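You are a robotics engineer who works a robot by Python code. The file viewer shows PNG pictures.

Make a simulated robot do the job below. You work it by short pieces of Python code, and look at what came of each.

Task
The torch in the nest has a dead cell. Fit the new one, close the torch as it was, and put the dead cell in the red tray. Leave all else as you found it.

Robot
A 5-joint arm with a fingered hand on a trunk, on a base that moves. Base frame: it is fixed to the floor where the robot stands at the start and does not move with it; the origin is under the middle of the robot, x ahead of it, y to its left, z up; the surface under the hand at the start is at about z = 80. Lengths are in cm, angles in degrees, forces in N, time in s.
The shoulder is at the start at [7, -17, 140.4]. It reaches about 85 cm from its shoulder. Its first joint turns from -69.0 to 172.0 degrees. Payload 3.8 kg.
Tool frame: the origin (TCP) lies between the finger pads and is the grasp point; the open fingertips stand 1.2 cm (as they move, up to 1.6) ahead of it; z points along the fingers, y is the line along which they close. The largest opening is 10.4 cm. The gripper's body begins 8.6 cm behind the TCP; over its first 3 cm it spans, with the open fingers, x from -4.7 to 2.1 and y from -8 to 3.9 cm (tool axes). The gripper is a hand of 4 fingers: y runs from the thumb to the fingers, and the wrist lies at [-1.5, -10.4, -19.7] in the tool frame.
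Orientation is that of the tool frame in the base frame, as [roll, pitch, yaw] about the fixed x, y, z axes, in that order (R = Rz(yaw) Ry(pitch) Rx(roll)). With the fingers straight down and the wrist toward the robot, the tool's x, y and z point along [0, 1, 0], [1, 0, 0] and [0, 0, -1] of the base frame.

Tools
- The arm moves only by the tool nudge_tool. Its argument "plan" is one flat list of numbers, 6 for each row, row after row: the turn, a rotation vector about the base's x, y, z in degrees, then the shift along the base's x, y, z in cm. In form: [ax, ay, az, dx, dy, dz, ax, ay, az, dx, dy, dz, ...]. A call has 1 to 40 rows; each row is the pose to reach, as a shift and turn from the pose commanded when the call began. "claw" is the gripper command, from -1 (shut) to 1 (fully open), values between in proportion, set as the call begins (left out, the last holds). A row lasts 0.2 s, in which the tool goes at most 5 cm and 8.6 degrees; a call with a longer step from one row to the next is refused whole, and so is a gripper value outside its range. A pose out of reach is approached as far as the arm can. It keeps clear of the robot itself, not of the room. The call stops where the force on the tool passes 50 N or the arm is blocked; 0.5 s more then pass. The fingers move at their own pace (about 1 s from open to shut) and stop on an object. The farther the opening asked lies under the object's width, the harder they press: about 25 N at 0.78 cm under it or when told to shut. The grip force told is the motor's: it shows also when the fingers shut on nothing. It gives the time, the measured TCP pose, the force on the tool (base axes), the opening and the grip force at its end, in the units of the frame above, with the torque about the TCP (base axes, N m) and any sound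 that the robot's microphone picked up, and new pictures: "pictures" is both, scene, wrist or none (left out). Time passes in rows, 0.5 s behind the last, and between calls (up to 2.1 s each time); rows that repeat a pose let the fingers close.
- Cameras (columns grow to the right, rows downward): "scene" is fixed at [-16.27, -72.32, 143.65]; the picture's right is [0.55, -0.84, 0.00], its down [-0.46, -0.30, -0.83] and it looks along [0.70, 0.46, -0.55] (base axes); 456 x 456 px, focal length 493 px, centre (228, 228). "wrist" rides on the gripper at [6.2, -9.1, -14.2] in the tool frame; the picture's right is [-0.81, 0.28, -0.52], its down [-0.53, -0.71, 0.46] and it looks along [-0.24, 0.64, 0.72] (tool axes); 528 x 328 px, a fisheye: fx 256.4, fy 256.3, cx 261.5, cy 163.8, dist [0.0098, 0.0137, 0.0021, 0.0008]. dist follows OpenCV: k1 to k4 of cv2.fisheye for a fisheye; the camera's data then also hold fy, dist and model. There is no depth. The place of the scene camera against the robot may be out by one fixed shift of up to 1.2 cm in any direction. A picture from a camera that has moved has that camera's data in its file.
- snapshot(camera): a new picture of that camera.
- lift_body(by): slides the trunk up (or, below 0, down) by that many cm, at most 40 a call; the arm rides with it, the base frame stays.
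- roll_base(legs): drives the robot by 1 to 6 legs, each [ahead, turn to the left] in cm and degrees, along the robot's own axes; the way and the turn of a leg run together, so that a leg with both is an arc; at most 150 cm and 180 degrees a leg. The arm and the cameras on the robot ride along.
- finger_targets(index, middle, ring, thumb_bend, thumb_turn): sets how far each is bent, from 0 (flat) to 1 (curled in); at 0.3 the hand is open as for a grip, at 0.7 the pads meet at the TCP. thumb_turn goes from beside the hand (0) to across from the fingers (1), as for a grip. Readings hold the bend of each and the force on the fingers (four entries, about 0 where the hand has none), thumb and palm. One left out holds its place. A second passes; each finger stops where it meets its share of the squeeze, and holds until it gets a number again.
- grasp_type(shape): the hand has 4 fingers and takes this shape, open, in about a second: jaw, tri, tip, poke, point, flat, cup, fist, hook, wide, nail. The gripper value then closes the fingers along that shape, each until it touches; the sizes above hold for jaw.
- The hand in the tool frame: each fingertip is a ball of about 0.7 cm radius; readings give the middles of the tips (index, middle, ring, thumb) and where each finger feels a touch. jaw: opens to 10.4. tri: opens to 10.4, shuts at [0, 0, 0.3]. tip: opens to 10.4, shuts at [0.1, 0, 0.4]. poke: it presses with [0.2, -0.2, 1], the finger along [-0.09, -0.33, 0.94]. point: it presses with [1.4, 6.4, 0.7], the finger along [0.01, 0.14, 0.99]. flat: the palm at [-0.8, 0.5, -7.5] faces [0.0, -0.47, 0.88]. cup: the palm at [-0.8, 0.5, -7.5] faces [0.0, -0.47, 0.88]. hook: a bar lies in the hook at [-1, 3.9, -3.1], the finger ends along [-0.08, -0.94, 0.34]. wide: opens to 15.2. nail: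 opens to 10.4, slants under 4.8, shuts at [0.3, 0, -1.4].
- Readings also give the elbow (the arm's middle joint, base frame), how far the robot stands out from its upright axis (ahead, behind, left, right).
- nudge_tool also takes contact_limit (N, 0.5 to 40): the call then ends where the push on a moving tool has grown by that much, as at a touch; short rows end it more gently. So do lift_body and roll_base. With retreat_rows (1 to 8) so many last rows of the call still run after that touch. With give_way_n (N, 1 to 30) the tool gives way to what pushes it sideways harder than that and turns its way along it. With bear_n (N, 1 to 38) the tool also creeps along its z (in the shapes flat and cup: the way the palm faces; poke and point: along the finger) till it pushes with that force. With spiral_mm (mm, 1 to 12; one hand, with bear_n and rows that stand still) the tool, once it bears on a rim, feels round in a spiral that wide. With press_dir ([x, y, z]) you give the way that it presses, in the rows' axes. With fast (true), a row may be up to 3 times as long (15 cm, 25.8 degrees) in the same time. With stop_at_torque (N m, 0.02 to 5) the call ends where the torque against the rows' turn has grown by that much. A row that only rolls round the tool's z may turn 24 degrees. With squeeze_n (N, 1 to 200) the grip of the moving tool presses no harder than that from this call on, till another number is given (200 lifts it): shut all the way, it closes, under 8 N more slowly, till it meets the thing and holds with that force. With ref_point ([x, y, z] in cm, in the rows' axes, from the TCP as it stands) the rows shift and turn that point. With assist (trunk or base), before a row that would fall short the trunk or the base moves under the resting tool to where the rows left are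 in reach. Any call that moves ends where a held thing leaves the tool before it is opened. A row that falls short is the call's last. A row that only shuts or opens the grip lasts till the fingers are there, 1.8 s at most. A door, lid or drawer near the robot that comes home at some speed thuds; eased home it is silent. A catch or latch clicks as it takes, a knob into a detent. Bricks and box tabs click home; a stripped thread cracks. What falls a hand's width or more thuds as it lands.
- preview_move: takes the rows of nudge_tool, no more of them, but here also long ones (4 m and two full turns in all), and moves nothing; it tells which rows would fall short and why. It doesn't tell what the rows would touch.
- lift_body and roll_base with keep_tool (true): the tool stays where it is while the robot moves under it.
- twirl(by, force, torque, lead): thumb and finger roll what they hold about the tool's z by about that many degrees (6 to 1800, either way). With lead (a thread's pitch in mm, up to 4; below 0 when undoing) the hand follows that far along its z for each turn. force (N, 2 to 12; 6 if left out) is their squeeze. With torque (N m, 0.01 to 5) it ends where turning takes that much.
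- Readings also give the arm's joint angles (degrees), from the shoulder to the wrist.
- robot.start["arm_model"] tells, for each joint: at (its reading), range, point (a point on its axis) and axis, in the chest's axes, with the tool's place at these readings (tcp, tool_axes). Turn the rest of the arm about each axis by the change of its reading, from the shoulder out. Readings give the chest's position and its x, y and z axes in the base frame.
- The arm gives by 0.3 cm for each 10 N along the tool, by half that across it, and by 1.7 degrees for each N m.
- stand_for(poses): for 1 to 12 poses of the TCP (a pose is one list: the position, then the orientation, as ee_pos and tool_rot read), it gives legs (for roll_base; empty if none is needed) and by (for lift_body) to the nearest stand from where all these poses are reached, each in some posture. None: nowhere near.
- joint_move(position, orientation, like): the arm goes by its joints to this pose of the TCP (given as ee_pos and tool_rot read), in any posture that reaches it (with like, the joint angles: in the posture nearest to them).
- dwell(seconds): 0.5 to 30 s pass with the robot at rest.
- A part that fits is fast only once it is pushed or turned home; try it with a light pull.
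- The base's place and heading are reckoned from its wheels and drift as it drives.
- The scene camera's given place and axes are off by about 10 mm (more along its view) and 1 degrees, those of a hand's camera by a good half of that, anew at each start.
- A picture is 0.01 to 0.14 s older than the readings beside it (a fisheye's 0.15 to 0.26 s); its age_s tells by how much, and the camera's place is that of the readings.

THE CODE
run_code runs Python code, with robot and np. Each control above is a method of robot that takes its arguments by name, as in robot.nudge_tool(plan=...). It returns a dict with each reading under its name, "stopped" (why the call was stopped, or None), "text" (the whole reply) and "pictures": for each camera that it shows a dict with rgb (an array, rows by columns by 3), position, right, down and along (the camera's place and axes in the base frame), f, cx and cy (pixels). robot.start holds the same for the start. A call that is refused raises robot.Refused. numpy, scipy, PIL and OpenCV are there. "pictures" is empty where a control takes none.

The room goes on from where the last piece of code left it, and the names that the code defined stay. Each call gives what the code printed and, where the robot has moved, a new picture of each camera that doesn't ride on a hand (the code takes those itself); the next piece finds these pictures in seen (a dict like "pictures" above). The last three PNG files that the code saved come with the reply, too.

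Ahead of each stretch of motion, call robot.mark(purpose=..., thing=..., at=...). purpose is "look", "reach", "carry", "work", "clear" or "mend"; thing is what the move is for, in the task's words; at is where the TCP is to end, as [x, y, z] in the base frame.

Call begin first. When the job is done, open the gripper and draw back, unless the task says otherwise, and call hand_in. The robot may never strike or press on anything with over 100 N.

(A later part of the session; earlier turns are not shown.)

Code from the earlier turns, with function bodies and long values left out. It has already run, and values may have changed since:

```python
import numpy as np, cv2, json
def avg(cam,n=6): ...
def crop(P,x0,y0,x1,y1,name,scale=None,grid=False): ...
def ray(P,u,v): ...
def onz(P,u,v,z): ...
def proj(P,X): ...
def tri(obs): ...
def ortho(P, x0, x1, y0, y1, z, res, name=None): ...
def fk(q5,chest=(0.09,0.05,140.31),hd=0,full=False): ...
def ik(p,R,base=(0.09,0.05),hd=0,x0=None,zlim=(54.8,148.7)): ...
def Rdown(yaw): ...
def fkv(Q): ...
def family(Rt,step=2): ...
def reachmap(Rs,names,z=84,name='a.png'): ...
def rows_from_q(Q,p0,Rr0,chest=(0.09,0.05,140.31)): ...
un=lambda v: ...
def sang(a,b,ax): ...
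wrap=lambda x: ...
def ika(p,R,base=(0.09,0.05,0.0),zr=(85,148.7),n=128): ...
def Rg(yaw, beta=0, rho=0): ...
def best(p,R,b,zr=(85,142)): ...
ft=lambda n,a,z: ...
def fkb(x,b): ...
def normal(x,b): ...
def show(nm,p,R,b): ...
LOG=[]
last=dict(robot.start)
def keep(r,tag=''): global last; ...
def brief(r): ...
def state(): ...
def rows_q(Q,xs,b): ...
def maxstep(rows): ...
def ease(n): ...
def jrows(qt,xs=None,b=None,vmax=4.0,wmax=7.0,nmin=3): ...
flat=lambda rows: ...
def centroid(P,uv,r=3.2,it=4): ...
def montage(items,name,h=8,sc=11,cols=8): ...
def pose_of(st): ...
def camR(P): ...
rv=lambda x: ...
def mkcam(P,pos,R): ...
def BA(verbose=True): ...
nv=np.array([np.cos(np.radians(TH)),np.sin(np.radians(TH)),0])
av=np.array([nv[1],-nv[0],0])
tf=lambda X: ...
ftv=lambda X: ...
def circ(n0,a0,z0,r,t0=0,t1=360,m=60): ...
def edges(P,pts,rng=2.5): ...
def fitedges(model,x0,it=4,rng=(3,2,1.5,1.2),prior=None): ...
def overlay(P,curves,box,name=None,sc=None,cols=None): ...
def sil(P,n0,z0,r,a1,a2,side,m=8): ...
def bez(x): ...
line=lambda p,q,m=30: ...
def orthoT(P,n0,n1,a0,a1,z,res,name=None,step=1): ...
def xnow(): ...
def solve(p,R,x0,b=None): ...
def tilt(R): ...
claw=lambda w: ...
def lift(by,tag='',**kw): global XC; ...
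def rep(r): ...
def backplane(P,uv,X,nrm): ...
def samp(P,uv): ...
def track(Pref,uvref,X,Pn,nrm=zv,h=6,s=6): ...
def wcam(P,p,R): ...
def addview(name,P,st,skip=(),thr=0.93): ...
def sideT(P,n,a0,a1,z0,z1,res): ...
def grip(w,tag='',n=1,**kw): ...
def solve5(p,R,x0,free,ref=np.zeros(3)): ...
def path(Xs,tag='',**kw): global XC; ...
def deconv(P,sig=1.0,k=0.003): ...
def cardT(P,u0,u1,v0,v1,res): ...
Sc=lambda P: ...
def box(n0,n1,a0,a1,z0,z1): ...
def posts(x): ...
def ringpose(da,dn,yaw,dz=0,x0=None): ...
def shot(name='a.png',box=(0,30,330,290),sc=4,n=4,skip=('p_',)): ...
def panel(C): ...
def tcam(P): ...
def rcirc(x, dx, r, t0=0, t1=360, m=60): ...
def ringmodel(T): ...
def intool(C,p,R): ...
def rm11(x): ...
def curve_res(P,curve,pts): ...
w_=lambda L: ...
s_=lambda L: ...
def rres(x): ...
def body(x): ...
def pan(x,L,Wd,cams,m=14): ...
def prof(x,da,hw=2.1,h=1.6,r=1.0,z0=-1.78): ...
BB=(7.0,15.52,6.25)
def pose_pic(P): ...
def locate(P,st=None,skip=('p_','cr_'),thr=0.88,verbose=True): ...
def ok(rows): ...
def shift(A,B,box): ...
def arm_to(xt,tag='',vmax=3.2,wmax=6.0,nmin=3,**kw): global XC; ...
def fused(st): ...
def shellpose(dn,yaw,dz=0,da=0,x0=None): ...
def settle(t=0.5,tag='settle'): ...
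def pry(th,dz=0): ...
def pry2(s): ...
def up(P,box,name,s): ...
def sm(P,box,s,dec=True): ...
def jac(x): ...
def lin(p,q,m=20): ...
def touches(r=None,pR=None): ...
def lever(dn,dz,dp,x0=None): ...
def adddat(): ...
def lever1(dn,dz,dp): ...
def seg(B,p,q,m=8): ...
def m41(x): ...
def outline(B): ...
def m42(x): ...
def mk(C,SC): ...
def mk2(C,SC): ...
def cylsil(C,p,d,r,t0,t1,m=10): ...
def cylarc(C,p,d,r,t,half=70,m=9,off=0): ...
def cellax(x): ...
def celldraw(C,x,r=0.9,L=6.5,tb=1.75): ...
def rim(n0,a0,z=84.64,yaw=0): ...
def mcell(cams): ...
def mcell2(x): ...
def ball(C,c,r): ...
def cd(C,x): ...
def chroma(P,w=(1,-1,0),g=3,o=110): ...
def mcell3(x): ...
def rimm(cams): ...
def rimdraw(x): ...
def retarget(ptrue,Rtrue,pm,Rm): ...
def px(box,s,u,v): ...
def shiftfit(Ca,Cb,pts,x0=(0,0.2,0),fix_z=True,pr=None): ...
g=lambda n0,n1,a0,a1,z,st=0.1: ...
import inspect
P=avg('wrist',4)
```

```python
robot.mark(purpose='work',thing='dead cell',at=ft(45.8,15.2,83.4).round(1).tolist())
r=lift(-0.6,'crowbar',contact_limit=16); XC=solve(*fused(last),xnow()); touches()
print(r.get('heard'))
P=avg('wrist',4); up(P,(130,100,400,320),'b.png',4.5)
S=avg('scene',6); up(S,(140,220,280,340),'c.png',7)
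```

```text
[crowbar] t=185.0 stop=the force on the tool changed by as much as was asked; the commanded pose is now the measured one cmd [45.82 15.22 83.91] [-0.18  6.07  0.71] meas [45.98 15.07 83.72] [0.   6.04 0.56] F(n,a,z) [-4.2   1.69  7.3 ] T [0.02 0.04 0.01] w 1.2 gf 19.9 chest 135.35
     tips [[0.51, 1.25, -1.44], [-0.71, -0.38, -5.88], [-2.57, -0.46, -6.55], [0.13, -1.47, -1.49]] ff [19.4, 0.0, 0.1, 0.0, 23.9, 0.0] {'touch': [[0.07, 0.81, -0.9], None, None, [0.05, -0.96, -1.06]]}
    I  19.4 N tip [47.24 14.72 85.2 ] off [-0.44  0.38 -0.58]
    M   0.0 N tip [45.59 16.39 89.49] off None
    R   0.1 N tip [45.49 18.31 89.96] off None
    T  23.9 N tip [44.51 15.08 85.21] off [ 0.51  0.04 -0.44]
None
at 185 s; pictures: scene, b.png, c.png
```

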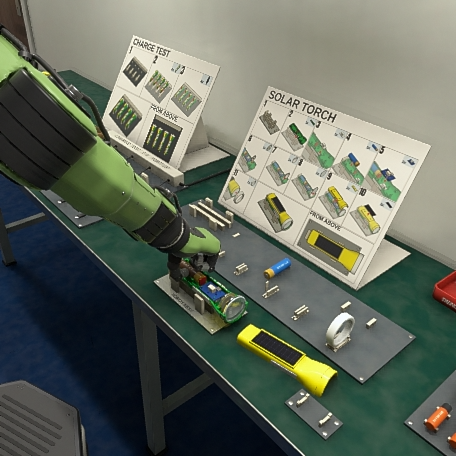

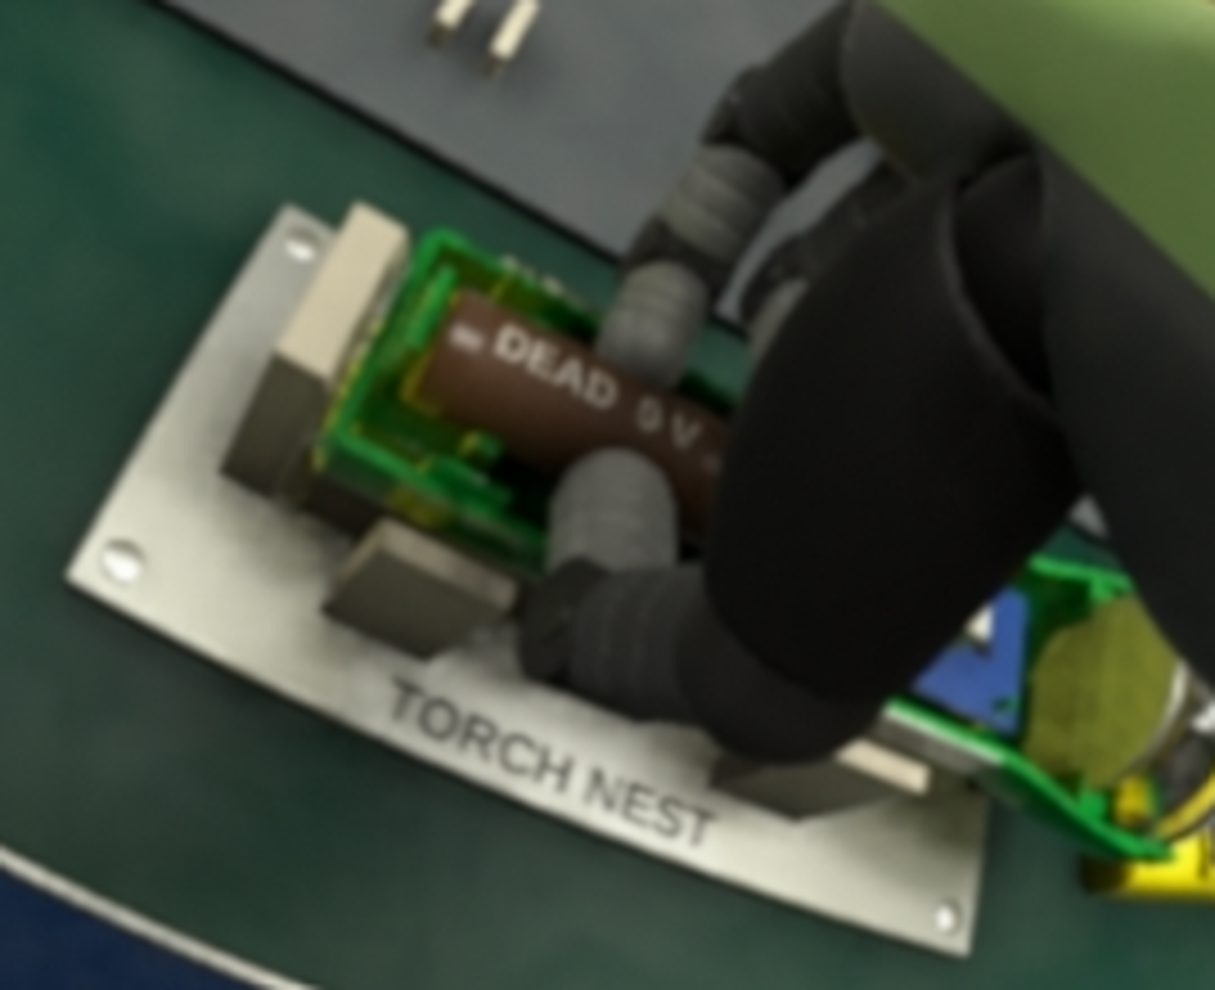

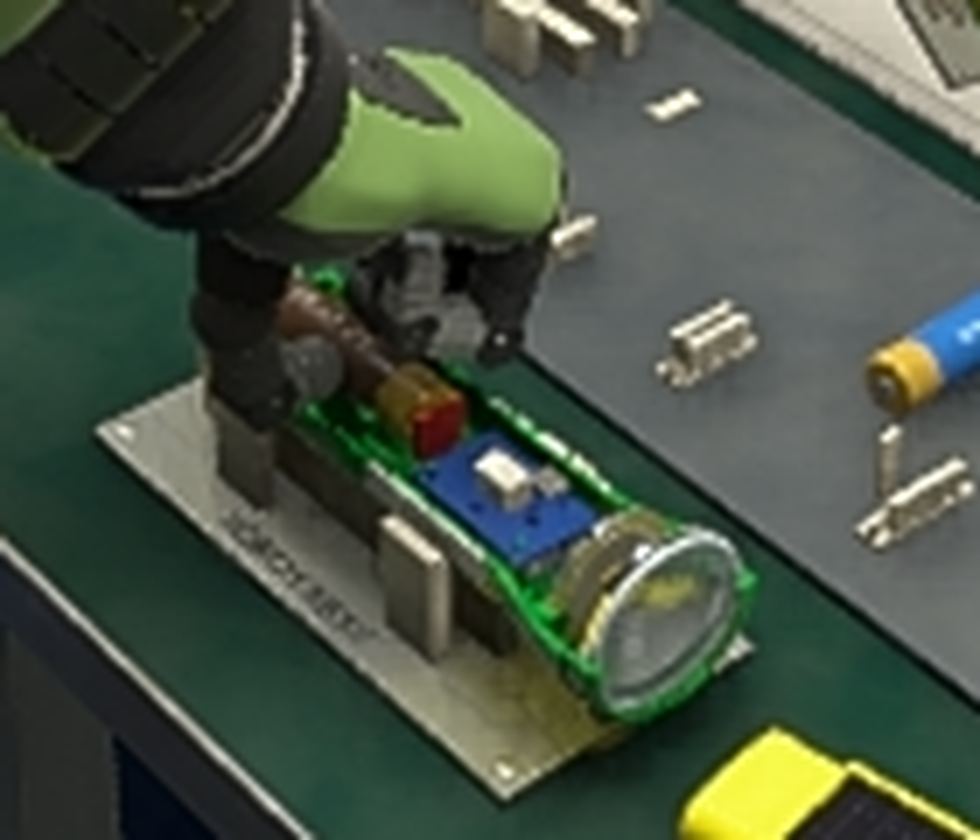

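```python
for i,(tag,r) in enumerate(LOG):
    if 'wrist_force' in r:
        try:
            p,R=fused(r)
            print(i,'%-22s'%tag[:22],'t=%.1f'%r['t'],np.round(tf(p),2),np.round(tilt(R),1),'F',np.round(tf(r['wrist_force']),1),'T',np.round(tf(r['torque']),2),r['shape'],'w',r['grip_width'],r['finger forces'],r.get('heard',''),(r['stopped'] or '')[:18])
        except Exception as e: print(i,tag,e)
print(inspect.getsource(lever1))
```

```text
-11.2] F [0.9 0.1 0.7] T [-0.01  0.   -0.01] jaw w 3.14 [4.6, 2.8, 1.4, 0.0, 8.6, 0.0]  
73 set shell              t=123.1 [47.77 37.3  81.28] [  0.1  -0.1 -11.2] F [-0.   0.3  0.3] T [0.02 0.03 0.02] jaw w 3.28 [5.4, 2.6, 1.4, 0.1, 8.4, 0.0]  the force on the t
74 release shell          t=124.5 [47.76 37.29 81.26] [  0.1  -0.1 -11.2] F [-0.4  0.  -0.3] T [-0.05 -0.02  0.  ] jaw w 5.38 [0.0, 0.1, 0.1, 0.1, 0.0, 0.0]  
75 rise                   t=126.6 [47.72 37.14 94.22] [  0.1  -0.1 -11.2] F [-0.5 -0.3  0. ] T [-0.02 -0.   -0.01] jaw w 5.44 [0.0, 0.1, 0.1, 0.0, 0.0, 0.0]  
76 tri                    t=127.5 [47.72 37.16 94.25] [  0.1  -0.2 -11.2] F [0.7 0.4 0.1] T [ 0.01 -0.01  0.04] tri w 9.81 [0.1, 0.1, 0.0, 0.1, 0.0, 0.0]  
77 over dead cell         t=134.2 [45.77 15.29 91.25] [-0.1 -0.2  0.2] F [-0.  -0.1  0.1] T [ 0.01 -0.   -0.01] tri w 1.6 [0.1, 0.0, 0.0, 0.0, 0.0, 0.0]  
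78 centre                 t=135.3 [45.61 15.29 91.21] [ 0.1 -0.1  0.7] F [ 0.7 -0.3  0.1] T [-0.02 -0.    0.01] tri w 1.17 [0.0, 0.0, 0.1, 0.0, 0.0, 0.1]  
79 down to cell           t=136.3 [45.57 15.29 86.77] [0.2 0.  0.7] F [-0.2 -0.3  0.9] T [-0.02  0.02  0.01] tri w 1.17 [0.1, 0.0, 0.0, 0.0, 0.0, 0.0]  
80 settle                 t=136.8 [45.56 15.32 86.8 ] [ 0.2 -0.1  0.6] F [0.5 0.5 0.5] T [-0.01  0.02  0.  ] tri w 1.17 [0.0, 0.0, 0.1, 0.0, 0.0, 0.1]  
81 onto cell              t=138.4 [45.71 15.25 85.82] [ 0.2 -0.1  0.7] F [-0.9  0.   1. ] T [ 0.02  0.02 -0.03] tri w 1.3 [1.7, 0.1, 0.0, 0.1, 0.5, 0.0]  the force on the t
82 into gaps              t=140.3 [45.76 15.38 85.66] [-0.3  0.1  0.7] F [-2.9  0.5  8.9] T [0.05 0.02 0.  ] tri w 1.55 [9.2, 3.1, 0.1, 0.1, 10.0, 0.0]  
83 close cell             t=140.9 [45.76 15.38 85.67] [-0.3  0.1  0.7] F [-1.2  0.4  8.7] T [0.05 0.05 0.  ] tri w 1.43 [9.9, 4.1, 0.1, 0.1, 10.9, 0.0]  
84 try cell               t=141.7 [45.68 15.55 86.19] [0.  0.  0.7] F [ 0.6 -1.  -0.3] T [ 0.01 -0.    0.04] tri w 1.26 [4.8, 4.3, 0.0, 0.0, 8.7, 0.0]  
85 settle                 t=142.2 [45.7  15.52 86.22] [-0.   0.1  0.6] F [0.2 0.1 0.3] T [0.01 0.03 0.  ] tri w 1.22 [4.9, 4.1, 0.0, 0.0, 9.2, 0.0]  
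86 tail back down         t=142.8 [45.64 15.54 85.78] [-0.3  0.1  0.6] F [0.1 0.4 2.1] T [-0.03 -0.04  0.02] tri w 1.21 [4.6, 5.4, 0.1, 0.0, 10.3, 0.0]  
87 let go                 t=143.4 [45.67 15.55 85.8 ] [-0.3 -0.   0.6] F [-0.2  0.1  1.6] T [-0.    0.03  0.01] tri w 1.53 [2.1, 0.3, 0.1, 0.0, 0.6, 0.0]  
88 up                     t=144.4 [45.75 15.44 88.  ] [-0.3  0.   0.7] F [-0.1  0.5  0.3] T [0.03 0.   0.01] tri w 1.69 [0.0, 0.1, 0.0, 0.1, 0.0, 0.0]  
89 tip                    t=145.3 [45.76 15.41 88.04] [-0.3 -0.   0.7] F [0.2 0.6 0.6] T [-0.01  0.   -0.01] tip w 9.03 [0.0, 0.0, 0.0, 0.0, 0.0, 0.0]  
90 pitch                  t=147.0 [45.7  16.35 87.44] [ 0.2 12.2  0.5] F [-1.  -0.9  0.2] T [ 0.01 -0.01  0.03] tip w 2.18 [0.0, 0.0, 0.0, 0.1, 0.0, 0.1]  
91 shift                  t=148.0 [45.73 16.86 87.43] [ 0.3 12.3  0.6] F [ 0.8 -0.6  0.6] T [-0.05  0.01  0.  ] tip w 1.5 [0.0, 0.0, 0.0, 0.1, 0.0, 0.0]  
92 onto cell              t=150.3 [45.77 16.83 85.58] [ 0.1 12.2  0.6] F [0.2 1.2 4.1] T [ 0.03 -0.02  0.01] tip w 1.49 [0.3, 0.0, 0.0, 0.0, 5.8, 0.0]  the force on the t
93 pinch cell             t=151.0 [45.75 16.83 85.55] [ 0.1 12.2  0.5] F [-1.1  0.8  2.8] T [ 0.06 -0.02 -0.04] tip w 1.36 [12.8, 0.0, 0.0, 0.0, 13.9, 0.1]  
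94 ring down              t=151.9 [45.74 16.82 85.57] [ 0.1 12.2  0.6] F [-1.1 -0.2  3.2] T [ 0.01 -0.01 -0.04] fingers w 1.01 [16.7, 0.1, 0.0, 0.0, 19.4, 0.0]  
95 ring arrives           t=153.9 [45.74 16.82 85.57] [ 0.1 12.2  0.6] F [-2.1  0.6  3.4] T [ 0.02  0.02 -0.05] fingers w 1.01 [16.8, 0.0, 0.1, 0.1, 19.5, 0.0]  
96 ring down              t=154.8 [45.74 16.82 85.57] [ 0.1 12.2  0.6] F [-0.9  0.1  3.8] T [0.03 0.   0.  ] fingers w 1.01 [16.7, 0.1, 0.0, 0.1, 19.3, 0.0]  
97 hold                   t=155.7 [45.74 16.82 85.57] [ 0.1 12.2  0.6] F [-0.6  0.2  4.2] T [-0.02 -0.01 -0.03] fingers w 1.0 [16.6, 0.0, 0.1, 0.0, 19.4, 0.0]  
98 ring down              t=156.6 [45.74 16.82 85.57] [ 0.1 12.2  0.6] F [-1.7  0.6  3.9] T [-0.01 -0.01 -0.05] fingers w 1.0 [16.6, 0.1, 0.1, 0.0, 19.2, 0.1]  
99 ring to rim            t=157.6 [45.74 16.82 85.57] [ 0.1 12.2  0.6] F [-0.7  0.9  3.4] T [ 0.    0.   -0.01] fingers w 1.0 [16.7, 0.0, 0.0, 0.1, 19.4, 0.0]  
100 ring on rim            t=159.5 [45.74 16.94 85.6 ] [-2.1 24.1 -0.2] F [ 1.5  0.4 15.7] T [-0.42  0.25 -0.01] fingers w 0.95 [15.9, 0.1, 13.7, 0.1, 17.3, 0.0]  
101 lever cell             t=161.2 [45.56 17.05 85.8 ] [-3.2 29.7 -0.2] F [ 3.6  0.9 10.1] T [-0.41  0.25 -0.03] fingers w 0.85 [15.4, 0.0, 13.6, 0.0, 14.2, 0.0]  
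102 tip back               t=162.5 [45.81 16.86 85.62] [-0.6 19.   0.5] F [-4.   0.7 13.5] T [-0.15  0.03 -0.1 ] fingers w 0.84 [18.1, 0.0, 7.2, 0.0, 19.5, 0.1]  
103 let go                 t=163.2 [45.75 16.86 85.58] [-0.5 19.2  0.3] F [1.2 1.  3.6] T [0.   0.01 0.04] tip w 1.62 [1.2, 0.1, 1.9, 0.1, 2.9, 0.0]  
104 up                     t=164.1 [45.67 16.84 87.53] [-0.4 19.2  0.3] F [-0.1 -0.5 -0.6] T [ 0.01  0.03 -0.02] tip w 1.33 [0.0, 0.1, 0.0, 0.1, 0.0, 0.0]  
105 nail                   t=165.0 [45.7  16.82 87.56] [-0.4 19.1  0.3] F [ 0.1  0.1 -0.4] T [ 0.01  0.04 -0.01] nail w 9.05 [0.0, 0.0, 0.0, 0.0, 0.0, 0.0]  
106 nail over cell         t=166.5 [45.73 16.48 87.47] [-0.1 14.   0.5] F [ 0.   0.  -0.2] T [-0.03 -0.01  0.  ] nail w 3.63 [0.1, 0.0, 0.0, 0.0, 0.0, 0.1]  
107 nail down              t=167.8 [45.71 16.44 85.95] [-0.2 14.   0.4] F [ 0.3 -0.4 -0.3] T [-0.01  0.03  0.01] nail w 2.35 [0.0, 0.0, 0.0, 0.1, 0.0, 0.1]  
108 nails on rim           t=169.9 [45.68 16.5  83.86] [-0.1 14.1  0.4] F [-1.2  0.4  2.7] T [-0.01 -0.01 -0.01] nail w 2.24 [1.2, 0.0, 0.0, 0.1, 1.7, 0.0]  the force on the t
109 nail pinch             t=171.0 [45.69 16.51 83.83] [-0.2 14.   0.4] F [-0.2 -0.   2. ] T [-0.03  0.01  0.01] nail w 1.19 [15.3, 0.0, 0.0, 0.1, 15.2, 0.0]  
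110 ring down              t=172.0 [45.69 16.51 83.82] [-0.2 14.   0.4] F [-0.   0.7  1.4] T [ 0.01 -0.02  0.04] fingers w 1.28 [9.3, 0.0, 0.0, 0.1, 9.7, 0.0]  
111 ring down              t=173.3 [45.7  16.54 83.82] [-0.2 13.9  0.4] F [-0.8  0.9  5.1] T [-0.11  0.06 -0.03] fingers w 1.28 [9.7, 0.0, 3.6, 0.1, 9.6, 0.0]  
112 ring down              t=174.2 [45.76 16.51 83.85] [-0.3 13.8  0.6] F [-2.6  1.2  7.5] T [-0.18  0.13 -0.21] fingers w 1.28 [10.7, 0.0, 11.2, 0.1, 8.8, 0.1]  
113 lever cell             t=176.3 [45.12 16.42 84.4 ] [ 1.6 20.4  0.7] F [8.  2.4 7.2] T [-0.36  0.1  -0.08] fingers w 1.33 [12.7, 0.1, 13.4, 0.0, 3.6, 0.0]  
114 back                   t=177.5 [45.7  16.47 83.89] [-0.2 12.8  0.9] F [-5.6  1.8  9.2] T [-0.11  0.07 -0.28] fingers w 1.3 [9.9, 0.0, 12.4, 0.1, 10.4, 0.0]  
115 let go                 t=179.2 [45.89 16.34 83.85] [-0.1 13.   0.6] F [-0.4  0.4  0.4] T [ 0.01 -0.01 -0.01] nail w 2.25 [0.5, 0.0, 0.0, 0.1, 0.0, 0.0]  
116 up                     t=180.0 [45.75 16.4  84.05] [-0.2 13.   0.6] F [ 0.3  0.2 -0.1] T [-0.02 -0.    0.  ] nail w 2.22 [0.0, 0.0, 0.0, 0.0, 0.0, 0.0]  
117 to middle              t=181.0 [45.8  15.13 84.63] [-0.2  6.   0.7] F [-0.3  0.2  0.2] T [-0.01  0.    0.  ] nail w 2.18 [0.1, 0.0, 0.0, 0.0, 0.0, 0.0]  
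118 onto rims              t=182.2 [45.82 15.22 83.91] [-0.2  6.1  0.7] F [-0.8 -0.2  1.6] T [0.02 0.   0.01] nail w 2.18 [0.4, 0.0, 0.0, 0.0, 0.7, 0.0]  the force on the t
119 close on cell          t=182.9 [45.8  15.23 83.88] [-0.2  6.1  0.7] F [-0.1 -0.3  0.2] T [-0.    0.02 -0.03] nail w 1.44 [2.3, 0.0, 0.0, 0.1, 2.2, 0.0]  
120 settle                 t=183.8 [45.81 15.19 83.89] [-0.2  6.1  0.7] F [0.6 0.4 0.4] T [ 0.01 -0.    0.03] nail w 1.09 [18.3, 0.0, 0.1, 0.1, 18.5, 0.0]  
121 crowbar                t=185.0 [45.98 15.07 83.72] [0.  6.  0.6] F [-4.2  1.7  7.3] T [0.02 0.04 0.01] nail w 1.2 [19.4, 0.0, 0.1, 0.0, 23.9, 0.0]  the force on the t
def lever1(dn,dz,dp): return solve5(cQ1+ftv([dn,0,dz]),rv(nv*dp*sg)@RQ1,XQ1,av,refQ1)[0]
at 185 s; pictures: none, as the robot has not moved
```

```python
for i,(tag,r) in enumerate(LOG[:73]):
    if 'wrist_force' in r:
        try:
            p,R=fused(r)
            print(i,'%-14s'%tag[:14],'%.0f'%r['t'],np.round(tf(p),2),np.round(tilt(R),1),'F',np.round(tf(r['wrist_force']),1),'T',np.round(tf(r['torque']),2),r['shape'],r['grip_width'],[r['finger forces'][k] for k in (0,1,2,4)],r.get('heard',''),(r['stopped'] or '')[:8])
        except Exception as e: print(i,tag,e)
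```

```text
-0.04] tip 4.64 [18.4, 0.0, 0.0, 18.6]  
13 over cradle    35 [ 56.83  41.98 100.94] [-0.7  0.3  0.3] F [ 0.1 -1.1  0.2] T [-0.   -0.01 -0.02] tip 4.17 [19.1, 0.0, 0.0, 16.1]  
14 down           37 [56.96 41.97 86.24] [-0.7  0.   0.1] F [-0.8  0.8  0.7] T [0.02 0.03 0.01] tip 4.17 [19.2, 0.0, 0.0, 16.1]  
15 align          38 [56.9  41.65 85.79] [-0.7  0.1  0. ] F [-1.7 -0.5  1.9] T [-0.02 -0.03 -0.01] tip 4.17 [18.7, 0.1, 0.0, 17.3]  
16 seat           39 [56.86 41.65 85.7 ] [-0.5  0.2  0. ] F [ 0.1 -0.1 -0.8] T [ 0.    0.01 -0.04] tip 4.17 [18.9, 0.0, 0.0, 16.3]  the forc
17 seat           40 [56.81 41.75 85.49] [-0.5  0.2  0. ] F [-0.5  0.   1.3] T [-0.02  0.01 -0.02] tip 4.14 [19.0, 0.1, 0.1, 16.2]  the forc
18 release ring   42 [56.95 41.64 85.48] [-0.7  0.1  0.1] F [ 0.3 -0.1  1.3] T [-0.01  0.02 -0.03] tip 7.52 [0.1, 0.0, 0.0, 0.0]  
19 rise           45 [ 57.04  41.68 104.68] [-0.6  0.3 -0.1] F [ 0.5  0.9 -0.3] T [ 0.02 -0.03  0.01] tip 7.52 [0.1, 0.0, 0.0, 0.0]  
20 tri            46 [ 57.01  41.67 104.7 ] [-0.6  0.3 -0.1] F [0. 0. 0.] T [ 0.06 -0.03  0.01] tri 9.26 [0.0, 0.0, 0.1, 0.0]  
21 over shell     48 [50.03 28.91 92.86] [-0.3 -0.5 -0.9] F [ 1.1 -0.9  0.1] T [0.   0.01 0.01] tri 5.99 [0.1, 0.1, 0.1, 0.0]  
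22 over shell     50 [45.83 18.13 90.63] [ 0.1 -0.1 -1.8] F [ 1.  -0.3  0.4] T [ 0.02 -0.01  0.  ] tri 5.99 [0.0, 0.0, 0.0, 0.1]  
23 down to shell  54 [45.81 18.1  85.58] [ 0.2  0.2 -1.7] F [0.2 0.7 0.2] T [ 0.04 -0.   -0.01] tri 5.99 [0.0, 0.0, 0.0, 0.1]  
24 close shell    56 [45.81 18.11 85.57] [ 0.2  0.2 -1.7] F [0.2 0.8 1.2] T [-0.01 -0.01 -0.01] tri 3.39 [4.2, 4.5, 0.0, 7.8]  
25 try lift       57 [45.73 18.13 85.97] [ 0.2  0.2 -1.7] F [ 1.2 -0.2 -0.9] T [ 0.02 -0.02 -0.02] tri 3.38 [4.0, 3.9, 0.0, 7.9]  
26 back down      58 [45.85 18.01 85.55] [-0.   0.2 -1.8] F [0.4 0.6 1.1] T [-0.02 -0.   -0.01] tri 3.34 [4.3, 4.3, 0.0, 8.2]  
27 lean shell     59 [46.26 18.05 85.59] [-0.8  0.4 -0.3] F [-9.1 -1.7  0.4] T [-0.   -0.19  0.  ] tri 3.03 [6.5, 5.4, 0.1, 21.5]  
28 try lift 2     60 [46.33 17.97 85.9 ] [-0.7  0.3 -0.2] F [-7.4 -0.6 -3.8] T [ 0.02 -0.2  -0.02] tri 3.04 [6.1, 5.3, 0.1, 20.1]  
29 back down      61 [46.34 17.97 85.55] [-0.7  0.3 -0.3] F [-10.5  -0.1   3.1] T [-0.03 -0.16  0.02] tri 3.05 [6.4, 5.6, 0.1, 22.3]  
30 lean more      62 [46.73 18.05 85.49] [-1.6  0.3 -0.1] F [-19.1  -1.6   4.1] T [ 0.02 -0.47 -0.03] tri 2.82 [6.6, 5.8, 0.0, 32.7]  
31 try lift 3     63 [46.86 18.03 85.86] [-1.6  0.3 -0.2] F [-17.9  -1.1  -2.2] T [ 0.01 -0.4  -0.05] tri 2.73 [6.3, 5.7, 0.0, 30.4]  
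32 back down      63 [46.87 18.03 85.56] [-1.9  0.3 -0.2] F [-19.8   0.1   5. ] T [ 0.01 -0.33 -0.02] tri 2.77 [6.8, 6.2, 0.0, 33.0]  
33 unlean         65 [46.09 17.93 85.63] [-0.3  0.2 -0.1] F [ 1.2 -0.2  6.5] T [-0.02  0.07  0.02] tri 3.3 [5.2, 6.0, 0.0, 9.7]  
34 open           67 [46.11 17.94 85.67] [-0.3  0.2  0. ] F [-0.  -0.1  0.7] T [0.01 0.01 0.02] tri 6.18 [0.1, 0.0, 0.1, 0.0]  
35 up             68 [46.28 17.86 88.98] [-0.4  0.2 -0.1] F [-0.2 -1.  -0.4] T [-0.   -0.01 -0.03] tri 6.18 [0.0, 0.1, 0.0, 0.0]  
36 ring out       70 [46.24 17.88 89.  ] [-0.4  0.2 -0.1] F [-0.6 -0.2 -1. ] T [ 0.01  0.01 -0.03] fingers 6.24 [0.1, 0.1, 0.1, 0.0]  
37 tilt           72 [45.76 16.7  90.05] [-4.1 32.9 -1.4] F [ 0.6 -0.2 -0.3] T [ 0.01  0.05 -0.03] fingers 6.28 [0.0, 0.0, 0.1, 0.0]  
38 down to pry    76 [45.83 16.66 84.96] [-4.1 32.8 -1.4] F [-0.   0.7  0.2] T [0.   0.01 0.02] fingers 6.25 [0.1, 0.0, 0.0, 0.0]  
39 trim           76 [45.85 16.68 84.73] [-4.1 32.8 -1.4] F [ 0.4 -0.2 -0.2] T [ 0.02  0.02 -0.01] fingers 6.25 [0.0, 0.0, 0.0, 0.0]  
40 close pry      78 [45.65 16.74 84.8 ] [-4.1 32.9 -1.5] F [-6.6  1.4  5.4] T [ 0.01 -0.12  0.01] fingers 3.59 [6.3, 6.1, 0.0, 18.7]  
41 ease           79 [45.83 16.72 84.66] [-4.2 32.8 -1.4] F [0.5 0.5 0.2] T [0.   0.   0.04] fingers 5.59 [0.1, 0.0, 0.0, 0.0]  
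42 roll           80 [45.63 16.69 84.33] [-5.3 33.3 -2.2] F [-0.2  0.9 -0.3] T [0.01 0.04 0.  ] fingers 5.53 [0.0, 0.1, 0.0, 0.1]  
43 trim           80 [45.63 16.66 85.01] [-5.2 33.4 -2.3] F [ 0.4 -0.1  0.2] T [-0.01  0.01 -0.02] fingers 5.53 [0.0, 0.0, 0.0, 0.0]  
44 settle         81 [45.66 16.74 84.88] [-5.4 33.1 -2.5] F [ 0.4 -0.   0.1] T [ 0.01 -0.01  0.01] fingers 5.53 [0.0, 0.0, 0.1, 0.0]  
45 trim           81 [45.73 16.63 85.11] [-5.4 33.1 -2.4] F [-0.4 -1.2  0.9] T [0.01 0.05 0.  ] fingers 5.53 [0.0, 0.0, 0.0, 0.1]  
46 close pry      82 [45.52 16.87 85.14] [-5.4 33.2 -2.4] F [-6.3  3.8  6.2] T [ 0.01 -0.09 -0.02] fingers 3.61 [6.2, 6.7, 0.1, 18.7]  
47 sq             83 [45.54 16.88 85.16] [-5.3 33.2 -2.4] F [-6.9  2.7  7. ] T [ 0.03 -0.11  0.03] fingers 3.61 [6.1, 6.6, 0.0, 18.9]  
48 firm           84 [45.56 16.82 85.19] [-5.3 33.2 -2.5] F [-6.1  1.5  7.2] T [ 0.02 -0.05  0.04] fingers 3.58 [6.7, 7.1, 0.0, 19.3]  
49 load fingers   85 [44.86 16.65 85.29] [-5.4 33.2 -4.3] F [ 4.5 -0.   4. ] T [ 0.    0.11 -0.06] fingers 3.57 [10.1, 10.1, 0.0, 15.3]  
50 pry            87 [44.72 16.64 85.11] [-8.6 38.3 -3.7] F [6.3 0.5 7.1] T [-0.08  0.03 -0.04] fingers 3.57 [10.6, 10.3, 0.0, 14.8]  
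51 pry2           88 [44.34 16.68 85.22] [-9.5 43.5 -1.8] F [12.  -0.4  3.3] T [-0.11  0.13 -0.06] fingers 3.57 [12.0, 12.2, 0.0, 12.3]  
52 jaw            89 [43.67 16.66 85.08] [-9.3 43.7 -1.6] F [-0.2  0.7  0.1] T [ 0.01  0.01 -0.02] jaw 9.87 [0.0, 0.0, 0.0, 0.1]  
53 flatter bite   91 [45.62 15.02 85.83] [ 1.5 21.6  0.1] F [-0.  -0.5  0.4] T [ 0.03 -0.01  0.03] jaw 7.77 [0.0, 0.0, 0.0, 0.0]  
54 to bite        92 [45.74 14.88 85.23] [ 1.6 21.8  0. ] F [-0.1 -0.6  0.1] T [-0.02  0.05  0.  ] jaw 7.77 [0.1, 0.0, 0.1, 0.0]  
55 close bite     94 [45.76 14.84 85.26] [ 1.6 21.9 -0.1] F [1.7 0.1 0.6] T [0.03 0.04 0.04] jaw 3.36 [10.9, 5.4, 3.5, 17.6]  
56 bed            96 [45.4  14.85 85.16] [ 1.3 24.   0. ] F [14.2  7.1 31.3] T [ 0.03  0.81 -0.1 ] jaw 3.47 [36.0, 9.2, 3.7, 16.1]  
57 unload         97 [45.7  14.94 85.19] [ 1.8 22.1  0.1] F [ 0.2 -0.1 -0.9] T [0.03 0.04 0.03] jaw 3.33 [12.2, 6.1, 1.5, 18.8]  
58 shift bite     99 [45.77 16.34 85.27] [ 2.2 21.7  0.1] F [ 1.  -0.9 -0.3] T [-0.01 -0.02  0.04] jaw 4.92 [0.2, 0.0, 0.1, 0.1]  
59 close bite     100 [45.76 16.3  85.27] [ 2.2 21.6  0.1] F [ 1.3 -0.8 -0.9] T [-0.01  0.01  0.07] jaw 3.58 [7.9, 3.4, 2.5, 13.2]  
60 bed            102 [45.02 16.4  85.28] [ 3.9 23.1  0.3] F [17.4  1.8  5.1] T [-0.06  0.47  0.02] jaw 3.43 [16.9, 10.1, 3.9, 14.2]  
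61 lever          104 [44.51 16.43 85.3 ] [ 2.8 29.   0.2] F [24.9  0.9  6.3] T [-0.1   0.62 -0.08] jaw 3.78 [22.2, 15.1, 3.9, 15.6]  
62 lever up       106 [43.94 16.55 85.46] [ 2.3 33.5 -0.4] F [23.   2.   3.1] T [-0.06  0.38  0.09] jaw 4.07 [18.5, 17.8, 4.1, 18.3] pop 
63 unload         107 [45.54 16.54 85.34] [-0.2 34.   2.1] F [-0.6  0.1  1.3] T [-0.01 -0.04  0.04] jaw 3.68 [6.4, 1.6, 0.0, 9.3]  
64 let rest       109 [45.65 16.54 85.38] [-0.3 34.   2.1] F [-0.1 -0.2  0.5] T [-0.02 -0.02 -0.01] jaw 7.06 [0.1, 0.0, 0.1, 0.0]  
65 up             110 [45.63 16.51 87.8 ] [-0.4 34.1  2.2] F [-0.4  0.   0.1] T [-0.01  0.01 -0.05] jaw 7.08 [0.0, 0.1, 0.1, 0.0]  
66 square         112 [45.9  19.1  85.94] [0.2 0.  0.6] F [-0.4  0.4  1. ] T [-0.01  0.   -0.01] jaw 7.08 [0.0, 0.0, 0.0, 0.0]  
67 down           113 [45.96 19.1  85.72] [0.4 0.1 0.6] F [-0.2  0.8  0.4] T [-0.01 -0.01 -0.03] jaw 7.08 [0.1, 0.0, 0.1, 0.0]  
68 close shell    115 [45.9  19.03 85.76] [0.4 0.1 0.6] F [-0.5  0.  -0.5] T [ 0.01 -0.    0.03] jaw 3.38 [2.1, 1.2, 0.9, 3.5]  
69 lift shell     116 [45.88 19.04 87.71] [0.6 0.1 0.6] F [ 0.3 -0.2 -1.7] T [-0.02 -0.   -0.01] jaw 3.29 [4.4, 2.8, 0.9, 8.0]  
70 lift shell     117 [45.87 19.   90.76] [ 0.2 -0.2  0.7] F [-1.2  0.3  0. ] T [-0.01 -0.02  0.  ] jaw 3.29 [4.4, 2.9, 0.9, 8.2]  
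71 carry shell    120 [47.58 37.27 95.28] [  0.2  -0.1 -11.3] F [ 0.7 -0.1 -0.3] T [0.02 0.03 0.  ] jaw 3.24 [4.3, 2.9, 1.1, 8.4]  
72 lower shell    122 [47.59 37.33 82.43] [  0.1  -0.1 -11.2] F [0.9 0.1 0.7] T [-0.01  0.   -0.01] jaw 3.14 [4.6, 2.8, 1.4, 8.6]
at 185 s; pictures: none, as the robot has not moved
```

```python
for i in range(93,122):
    r=LOG[i][1]; print(i,LOG[i][0],r['bend'],r['fingertips'],r.get('touch'))
P=avg('wrist',6); C,p,R=locate(P,last); touches(pR=(p,R))
```

```text
93 pinch cell [0.66, 0.94, 0.96, 0.65, 1.0] [[0.09, 1.19, 0.36], [-0.9, -0.34, -4.92], [-2.42, -0.65, -5.82], [-0.03, -1.39, 0.33]] [[0.07, 0.84, 0.46], None, None, [0.0, -0.88, 0.38]]
94 ring down [0.66, 0.96, 0.89, 0.65, 1.0] [[0.13, 1.28, 0.29], [-0.92, -0.33, -5.15], [-2.48, -0.73, -4.52], [-0.01, -1.3, 0.34]] [[0.0, 0.86, 0.5], None, None, [0.0, -0.92, 0.42]]
95 ring arrives [0.66, 0.96, 0.89, 0.65, 1.0] [[0.13, 1.28, 0.29], [-0.92, -0.33, -5.15], [-2.58, -0.8, -4.53], [-0.01, -1.3, 0.34]] [[0.02, 0.8, 0.46], None, None, [0.0, -0.88, 0.45]]
96 ring down [0.66, 0.96, 0.85, 0.65, 1.0] [[0.13, 1.28, 0.29], [-0.92, -0.33, -5.15], [-2.43, -0.68, -3.62], [-0.01, -1.3, 0.34]] [[-0.03, 0.88, 0.5], None, None, [0.01, -0.88, 0.45]]
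97 hold [0.66, 0.96, 0.85, 0.65, 1.0] [[0.13, 1.28, 0.29], [-0.92, -0.33, -5.15], [-2.49, -0.77, -3.49], [-0.01, -1.3, 0.34]] [[0.02, 0.73, 0.5], None, None, [0.04, -0.88, 0.39]]
98 ring down [0.66, 0.96, 0.78, 0.65, 1.0] [[0.13, 1.28, 0.29], [-0.92, -0.33, -5.15], [-2.61, 0.14, -2.19], [-0.01, -1.3, 0.34]] [[0.03, 0.77, 0.53], None, None, [-0.02, -0.89, 0.42]]
99 ring to rim [0.66, 0.96, 0.68, 0.65, 1.0] [[0.13, 1.28, 0.29], [-0.92, -0.33, -5.15], [-2.66, 1.81, -0.92], [-0.01, -1.3, 0.34]] [[0.0, 0.83, 0.54], None, None, [0.01, -0.88, 0.32]]
100 ring on rim [0.67, 0.96, 0.69, 0.65, 1.0] [[0.11, 1.09, 0.31], [-0.92, -0.33, -5.15], [-2.66, 1.69, -1.05], [-0.01, -1.3, 0.34]] [[0.1, 0.86, 0.49], None, [-2.67, 1.58, -0.34], [-0.05, -0.92, 0.44]]
101 lever cell [0.67, 0.96, 0.68, 0.66, 1.0] [[0.11, 1.09, 0.31], [-0.92, -0.33, -5.15], [-2.71, 1.74, -0.88], [0.0, -1.25, 0.14]] [[0.04, 0.84, 0.46], None, [-2.6, 1.71, -0.31], [-0.07, -0.68, 0.4]]
102 tip back [0.67, 0.96, 0.65, 0.65, 1.0] [[0.11, 1.09, 0.31], [-0.92, -0.33, -5.15], [-2.59, 1.99, -0.72], [0.0, -1.25, 0.14]] [[0.06, 0.81, 0.49], None, [-2.69, 1.69, 0.02], [0.03, -0.78, 0.4]]
103 let go [0.66, 0.96, 0.62, 0.64, 1.0] [[0.1, 1.35, 0.29], [-0.92, -0.33, -5.15], [-2.61, 2.27, -0.58], [-0.05, -1.53, 0.24]] [[-0.03, 0.79, 0.64], None, [-3.04, 2.02, 0.08], [-0.02, -0.95, 0.53]]
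104 up [0.64, 0.94, 0.95, 0.65, 1.0] [[-0.02, 1.38, 0.4], [-0.73, -0.32, -4.8], [-2.52, -0.73, -5.58], [-0.05, -1.53, 0.24]] None
105 nail [0.32, 0.93, 0.95, 0.34, 0.98] [[-0.02, 5.77, 0.18], [-0.83, -0.39, -4.74], [-2.52, -0.73, -5.58], [0.02, -5.9, 0.23]] None
106 nail over cell [0.7, 0.93, 0.95, 0.41, 1.0] [[0.12, 2.15, -1.23], [-0.83, -0.39, -4.74], [-2.52, -0.73, -5.58], [0.2, -2.68, -1.47]] None
107 nail down [0.72, 0.93, 0.95, 0.5, 1.0] [[0.28, 2.0, -1.46], [-0.83, -0.39, -4.74], [-2.48, -0.63, -5.55], [0.15, -1.91, -1.52]] None
108 nails on rim [0.72, 0.93, 0.95, 0.5, 1.0] [[0.37, 1.82, -1.32], [-0.83, -0.39, -4.74], [-2.48, -0.63, -5.55], [0.28, -1.87, -1.55]] [[-0.04, 1.83, -0.78], None, None, [-0.12, -2.14, -0.84]]
109 nail pinch [0.73, 0.96, 0.98, 0.5, 1.0] [[0.34, 1.34, -1.29], [-0.76, -0.47, -5.05], [-2.5, -0.82, -6.03], [0.25, -1.47, -1.48]] [[-0.01, 0.73, -0.91], None, None, [0.13, -1.05, -1.0]]
110 ring down [0.74, 0.98, 0.89, 0.5, 1.0] [[0.35, 1.33, -1.37], [-0.75, -0.44, -5.49], [-2.48, -0.48, -4.56], [0.25, -1.47, -1.48]] [[0.15, 0.74, -0.93], None, None, [0.17, -1.03, -0.87]]
111 ring down [0.73, 0.98, 0.79, 0.5, 1.0] [[0.35, 1.33, -1.37], [-0.75, -0.44, -5.49], [-2.68, 0.38, -2.71], [0.25, -1.47, -1.48]] [[0.23, 0.76, -0.85], None, [-3.02, 1.87, -1.45], [0.22, -0.98, -0.94]]
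112 ring down [0.73, 0.98, 0.73, 0.5, 1.0] [[0.35, 1.33, -1.37], [-0.75, -0.44, -5.49], [-2.65, 1.51, -2.08], [0.42, -1.42, -1.51]] [[0.14, 0.93, -0.91], None, [-2.37, 1.78, -1.49], [0.23, -0.91, -0.85]]
113 lever cell [0.72, 0.98, 0.72, 0.5, 1.0] [[0.36, 1.65, -1.19], [-0.75, -0.44, -5.49], [-2.72, 1.68, -2.04], [0.45, -1.2, -1.66]] [[0.29, 1.13, -0.81], None, [-2.64, 2.2, -1.56], [0.03, -0.56, -0.86]]
114 back [0.73, 0.98, 0.72, 0.5, 1.0] [[0.43, 1.34, -1.37], [-0.75, -0.44, -5.49], [-2.63, 1.65, -1.89], [0.41, -1.42, -1.6]] [[0.18, 0.94, -1.02], None, [-2.13, 1.88, -1.31], [0.07, -0.98, -0.9]]
115 let go [0.72, 0.95, 0.85, 0.5, 1.0] [[0.3, 1.86, -1.28], [-0.77, -0.36, -5.07], [-2.61, -0.25, -3.9], [0.31, -1.9, -1.71]] [[0.01, 1.8, -0.75], None, None, None]
116 up [0.72, 0.94, 0.9, 0.5, 1.0] [[0.27, 1.91, -1.3], [-0.79, -0.36, -4.77], [-2.48, -0.58, -4.63], [0.16, -1.93, -1.5]] None
117 to middle [0.72, 0.93, 0.95, 0.5, 1.0] [[0.27, 1.91, -1.3], [-0.81, -0.4, -4.59], [-2.55, -0.7, -5.46], [0.18, -1.89, -1.5]] None
118 onto rims [0.72, 0.93, 0.95, 0.5, 1.0] [[0.21, 1.86, -1.37], [-0.81, -0.4, -4.59], [-2.55, -0.7, -5.46], [0.18, -1.89, -1.5]] [[0.19, 1.78, -0.73], None, None, [-0.34, -2.2, -0.69]]
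119 close on cell [0.74, 0.93, 0.95, 0.5, 1.0] [[0.29, 1.11, -1.39], [-0.81, -0.4, -4.59], [-2.55, -0.7, -5.46], [0.21, -1.75, -1.51]] [[0.06, 0.71, -1.07], None, None, [0.2, -1.02, -1.18]]
120 settle [0.74, 0.98, 1.0, 0.5, 1.0] [[0.54, 1.23, -1.31], [-0.75, -0.38, -5.55], [-2.55, -0.55, -6.26], [0.13, -1.47, -1.49]] [[0.08, 0.83, -0.8], None, None, [-0.16, -0.93, -0.85]]
121 crowbar [0.74, 1.0, 1.0, 0.5, 1.0] [[0.51, 1.25, -1.44], [-0.71, -0.38, -5.88], [-2.57, -0.46, -6.55], [0.13, -1.47, -1.49]] [[0.07, 0.81, -0.9], None, None, [0.05, -0.96, -1.06]]
locate 12 pts med 0.31 bad [('s1', np.float64(0.9)), ('nc_nr', np.float64(0.6)), ('mc_nl', np.float64(0.8))] [45.98 15.04 83.78] [-0.1   5.88  0.72] | reading [45.78 15.07 83.79] [-0.05  6.06  0.53]
    I  19.4 N tip [47.23 14.7  85.27] off [-0.44  0.38 -0.58]
    M   0.0 N tip [45.57 16.35 89.56] off None
    R   0.1 N tip [45.47 18.27 90.04] off None
    T  23.9 N tip [44.51 15.05 85.28] off [ 0.51  0.04 -0.44]
at 185 s; pictures: none, as the robot has not moved
```

```python
XQ2=XC.copy(); pQ2,RQ2=fkb(XQ2,BB); refQ2=np.array([0.1,-1.8,-0.9]); cQ2=pQ2+RQ2@refQ2
print(XQ2.round(1),tf(pQ2),tilt(RQ2),tf(cQ2))
def lever2(dn,dz,roll,free=nv,da=0):
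    R=rv(av*roll)@RQ2
    return solve5(cQ2+ftv([dn,da,dz]),R,XQ2,free,refQ2)
for dn,dz,ro in [(1.1,0,0),(1.1,0,4),(1.1,0,8),(1.1,0.3,8),(1.1,0.6,0),(1.1,0.6,4),(0,0,8)]:
    R=rv(av*ro)@RQ2; x6=solve(cQ2+ftv([dn,0,dz])-R@refQ2,R,XQ2)
    x,fr=lever2(dn,dz,ro); x2,fr2=lever2(dn,dz,ro,np.array([0,0,1.]))
    print(dn,dz,ro,'trunk needs %.2f'%(x6[5]-XQ2[5]),'free n %.1f'%fr,tilt(fkb(x,BB)[1]),'free z %.1f'%fr2,tilt(fkb(x2,BB)[1]))
```

```text
[-49.4  65.  101.8 -21.4  86.3 135.5] [45.98 15.07 83.72] [0.   6.04 0.56] [44.18 15.05 84.62]
Traceback (most recent call last):
  File "code138", line 8, in <module>
    x,fr=lever2(dn,dz,ro); x2,fr2=lever2(dn,dz,ro,np.array([0,0,1.]))
         ~~~~~~^^^^^^^^^^
  File "code138", line 5, in lever2
    return solve5(cQ2+ftv([dn,da,dz]),R,XQ2,free,refQ2)
  File "code26", line 7, in solve5
    s=least_squares(f,np.r_[x0[:5],0]); assert np.linalg.norm(s.fun)<1e-3
                                               ^^^^^^^^^^^^^^^^^^^^^^^^^^
AssertionError
at 185 s; pictures: none, as the robot has not moved
```

```python
for dn,dz,ro in [(1.1,0,0),(1.1,0,4),(1.1,0,8),(1.1,0.3,8),(1.1,0.6,0),(1.1,0.6,4),(0,0,8),(0,0,2),(0,0,-2),(0,0.5,0),(0.3,0,0)]:
    R=rv(av*ro)@RQ2; out=[dn,dz,ro,'tilt',tilt(R).round(1)]
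    try: x6=solve(cQ2+ftv([dn,0,dz])-R@refQ2,R,XQ2); out+=['trunk needs %.2f'%(x6[5]-XQ2[5])]
    except AssertionError: out+=['no 6']
    for nm,fr in (('n',nv),('z',np.array([0,0,1.]))):
        try: x,f_=lever2(dn,dz,ro,fr); out+=['free',nm,round(f_,1),tilt(fkb(x,BB)[1]).round(1)]
        except AssertionError: out+=['no '+nm]
    print(*out)
print(normal(XQ2,BB))
```

```text
1.1 0 0 tilt [0.  6.  0.6] trunk needs -1.09 no n no z
1.1 0 4 tilt [-4.   6.1  0.4] trunk needs 2.18 no n free z 12.8 [ -3.3   6.5 -12.5]
1.1 0 8 tilt [-8.   6.1  0.1] trunk needs 7.90 no n free z 23.1 [ -6.7   7.6 -22.9]
1.1 0.3 8 tilt [-8.   6.1  0.1] trunk needs 8.20 no n free z 24.7 [ -6.6   7.7 -24.5]
1.1 0.6 0 tilt [0.  6.  0.6] trunk needs -0.49 no n no z
1.1 0.6 4 tilt [-4.   6.1  0.4] trunk needs 2.78 no n free z 17.5 [ -3.    6.6 -17.1]
0 0 8 tilt [-8.   6.1  0.1] trunk needs 9.91 no n free z 27.4 [ -6.4   7.9 -27.2]
0 0 2 tilt [-2.   6.1  0.5] trunk needs 1.61 no n free z 12.7 [ -1.3   6.2 -12.2]
0 0 -2 tilt [2.  6.  0.7] trunk needs -1.16 no n no z
0 0.5 0 tilt [0.  6.  0.6] trunk needs 0.50 free n -5.7 [-0.   0.3  0.6] free z 7.8 [ 0.4  6.  -7.2]
0.3 0 0 tilt [0.  6.  0.6] trunk needs -0.30 free n 6.9 [ 0.  12.9  0.6] free z -6.5 [-0.3  6.   7.1]
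(array([-0.68,  0.32,  0.66]), array([ 2.8 , 25.28, -1.74]))
at 185 s; pictures: none, as the robot has not moved
```

```python
def lean2(dn,dz,da=0): return solve5(cQ2+ftv([dn,da,dz]),RQ2,XQ2,av,refQ2)
Xs=[lean2(d,0.0)[0] for d in (0.3,0.65,1.0,1.15)]
print([round(lean2(d,0)[1],2) for d in (0.3,1.15)],ok(rows_q(Xs,XC,BB)))
robot.mark(purpose='work',thing='dead cell',at=ft(46.9,15.1,84.3).round(1).tolist())
r=path(Xs,'lean cell'); touches()
F=tf(r['wrist_force'])
if -27<F[0]<-11 and not r['stopped'] and not r.get('heard'):
    r=lift(0.55,'pull cell'); touches()
print(r.get('heard'))
P=avg('wrist',4); up(P,(130,100,400,320),'b.png',4.5)
S=avg('scene',6); up(S,(140,220,280,340),'c.png',7)
```

```text
[np.float64(0.45), np.float64(1.71)] (True, 'every row is in reach')
[lean cell] t=186.0 stop=None cmd [47.16 15.07 83.77] [-1.71  6.05  0.47] meas [46.48 15.22 83.77] [-1.3   6.08  0.61] F(n,a,z) [-24.41   1.83  11.8 ] T [ 0.04 -0.09  0.08] w 1.08 gf 20.4 chest 135.47
     tips [[0.57, 1.0, -1.33], [-0.71, -0.38, -5.88], [-2.57, -0.46, -6.55], [0.2, -1.71, -1.34]] ff [13.2, 0.0, 0.1, 0.0, 48.4, 0.1] {'touch': [[0.07, 0.51, -0.95], None, None, [0.14, -1.46, -0.93]], "joints allow a turn about the tool's z of": [10.0, -10.0]}
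    I  13.2 N tip [47.45 14.81 85.17] off [-0.49  0.45 -0.44]
    M   0.0 N tip [45.95 16.54 89.53] off None
    R   0.1 N tip [45.84 18.46 90.  ] off None
    T  48.4 N tip [44.74 15.14 85.08] off [ 0.26  0.02 -0.41]
[pull cell] t=186.8 stop=None cmd [47.16 15.07 84.32] [-1.71  6.05  0.47] meas [46.57 15.3  84.03] [-1.55  6.08  0.63] F(n,a,z) [-19.76   0.64   2.1 ] T [ 0.01 -0.03  0.04] w 0.92 gf 19.4 chest 136.2
     tips [[0.53, 0.83, -1.39], [-0.71, -0.38, -5.88], [-2.57, -0.46, -6.55], [0.28, -1.78, -1.27]] ff [11.3, 0.0, 0.0, 0.1, 41.5, 0.0] {'touch': [[0.08, 0.53, -0.89], None, None, [0.19, -1.44, -0.77]]}
    I  11.3 N tip [47.36 14.93 85.49] off [-0.29  0.39 -0.55]
    M   0.0 N tip [46.02 16.62 89.79] off None
    R   0.0 N tip [45.9  18.54 90.25] off None
    T  41.5 N tip [44.76 15.13 85.27] off [ 0.35  0.04 -0.5 ]
None
at 187 s; pictures: scene, b.png, c.png
```

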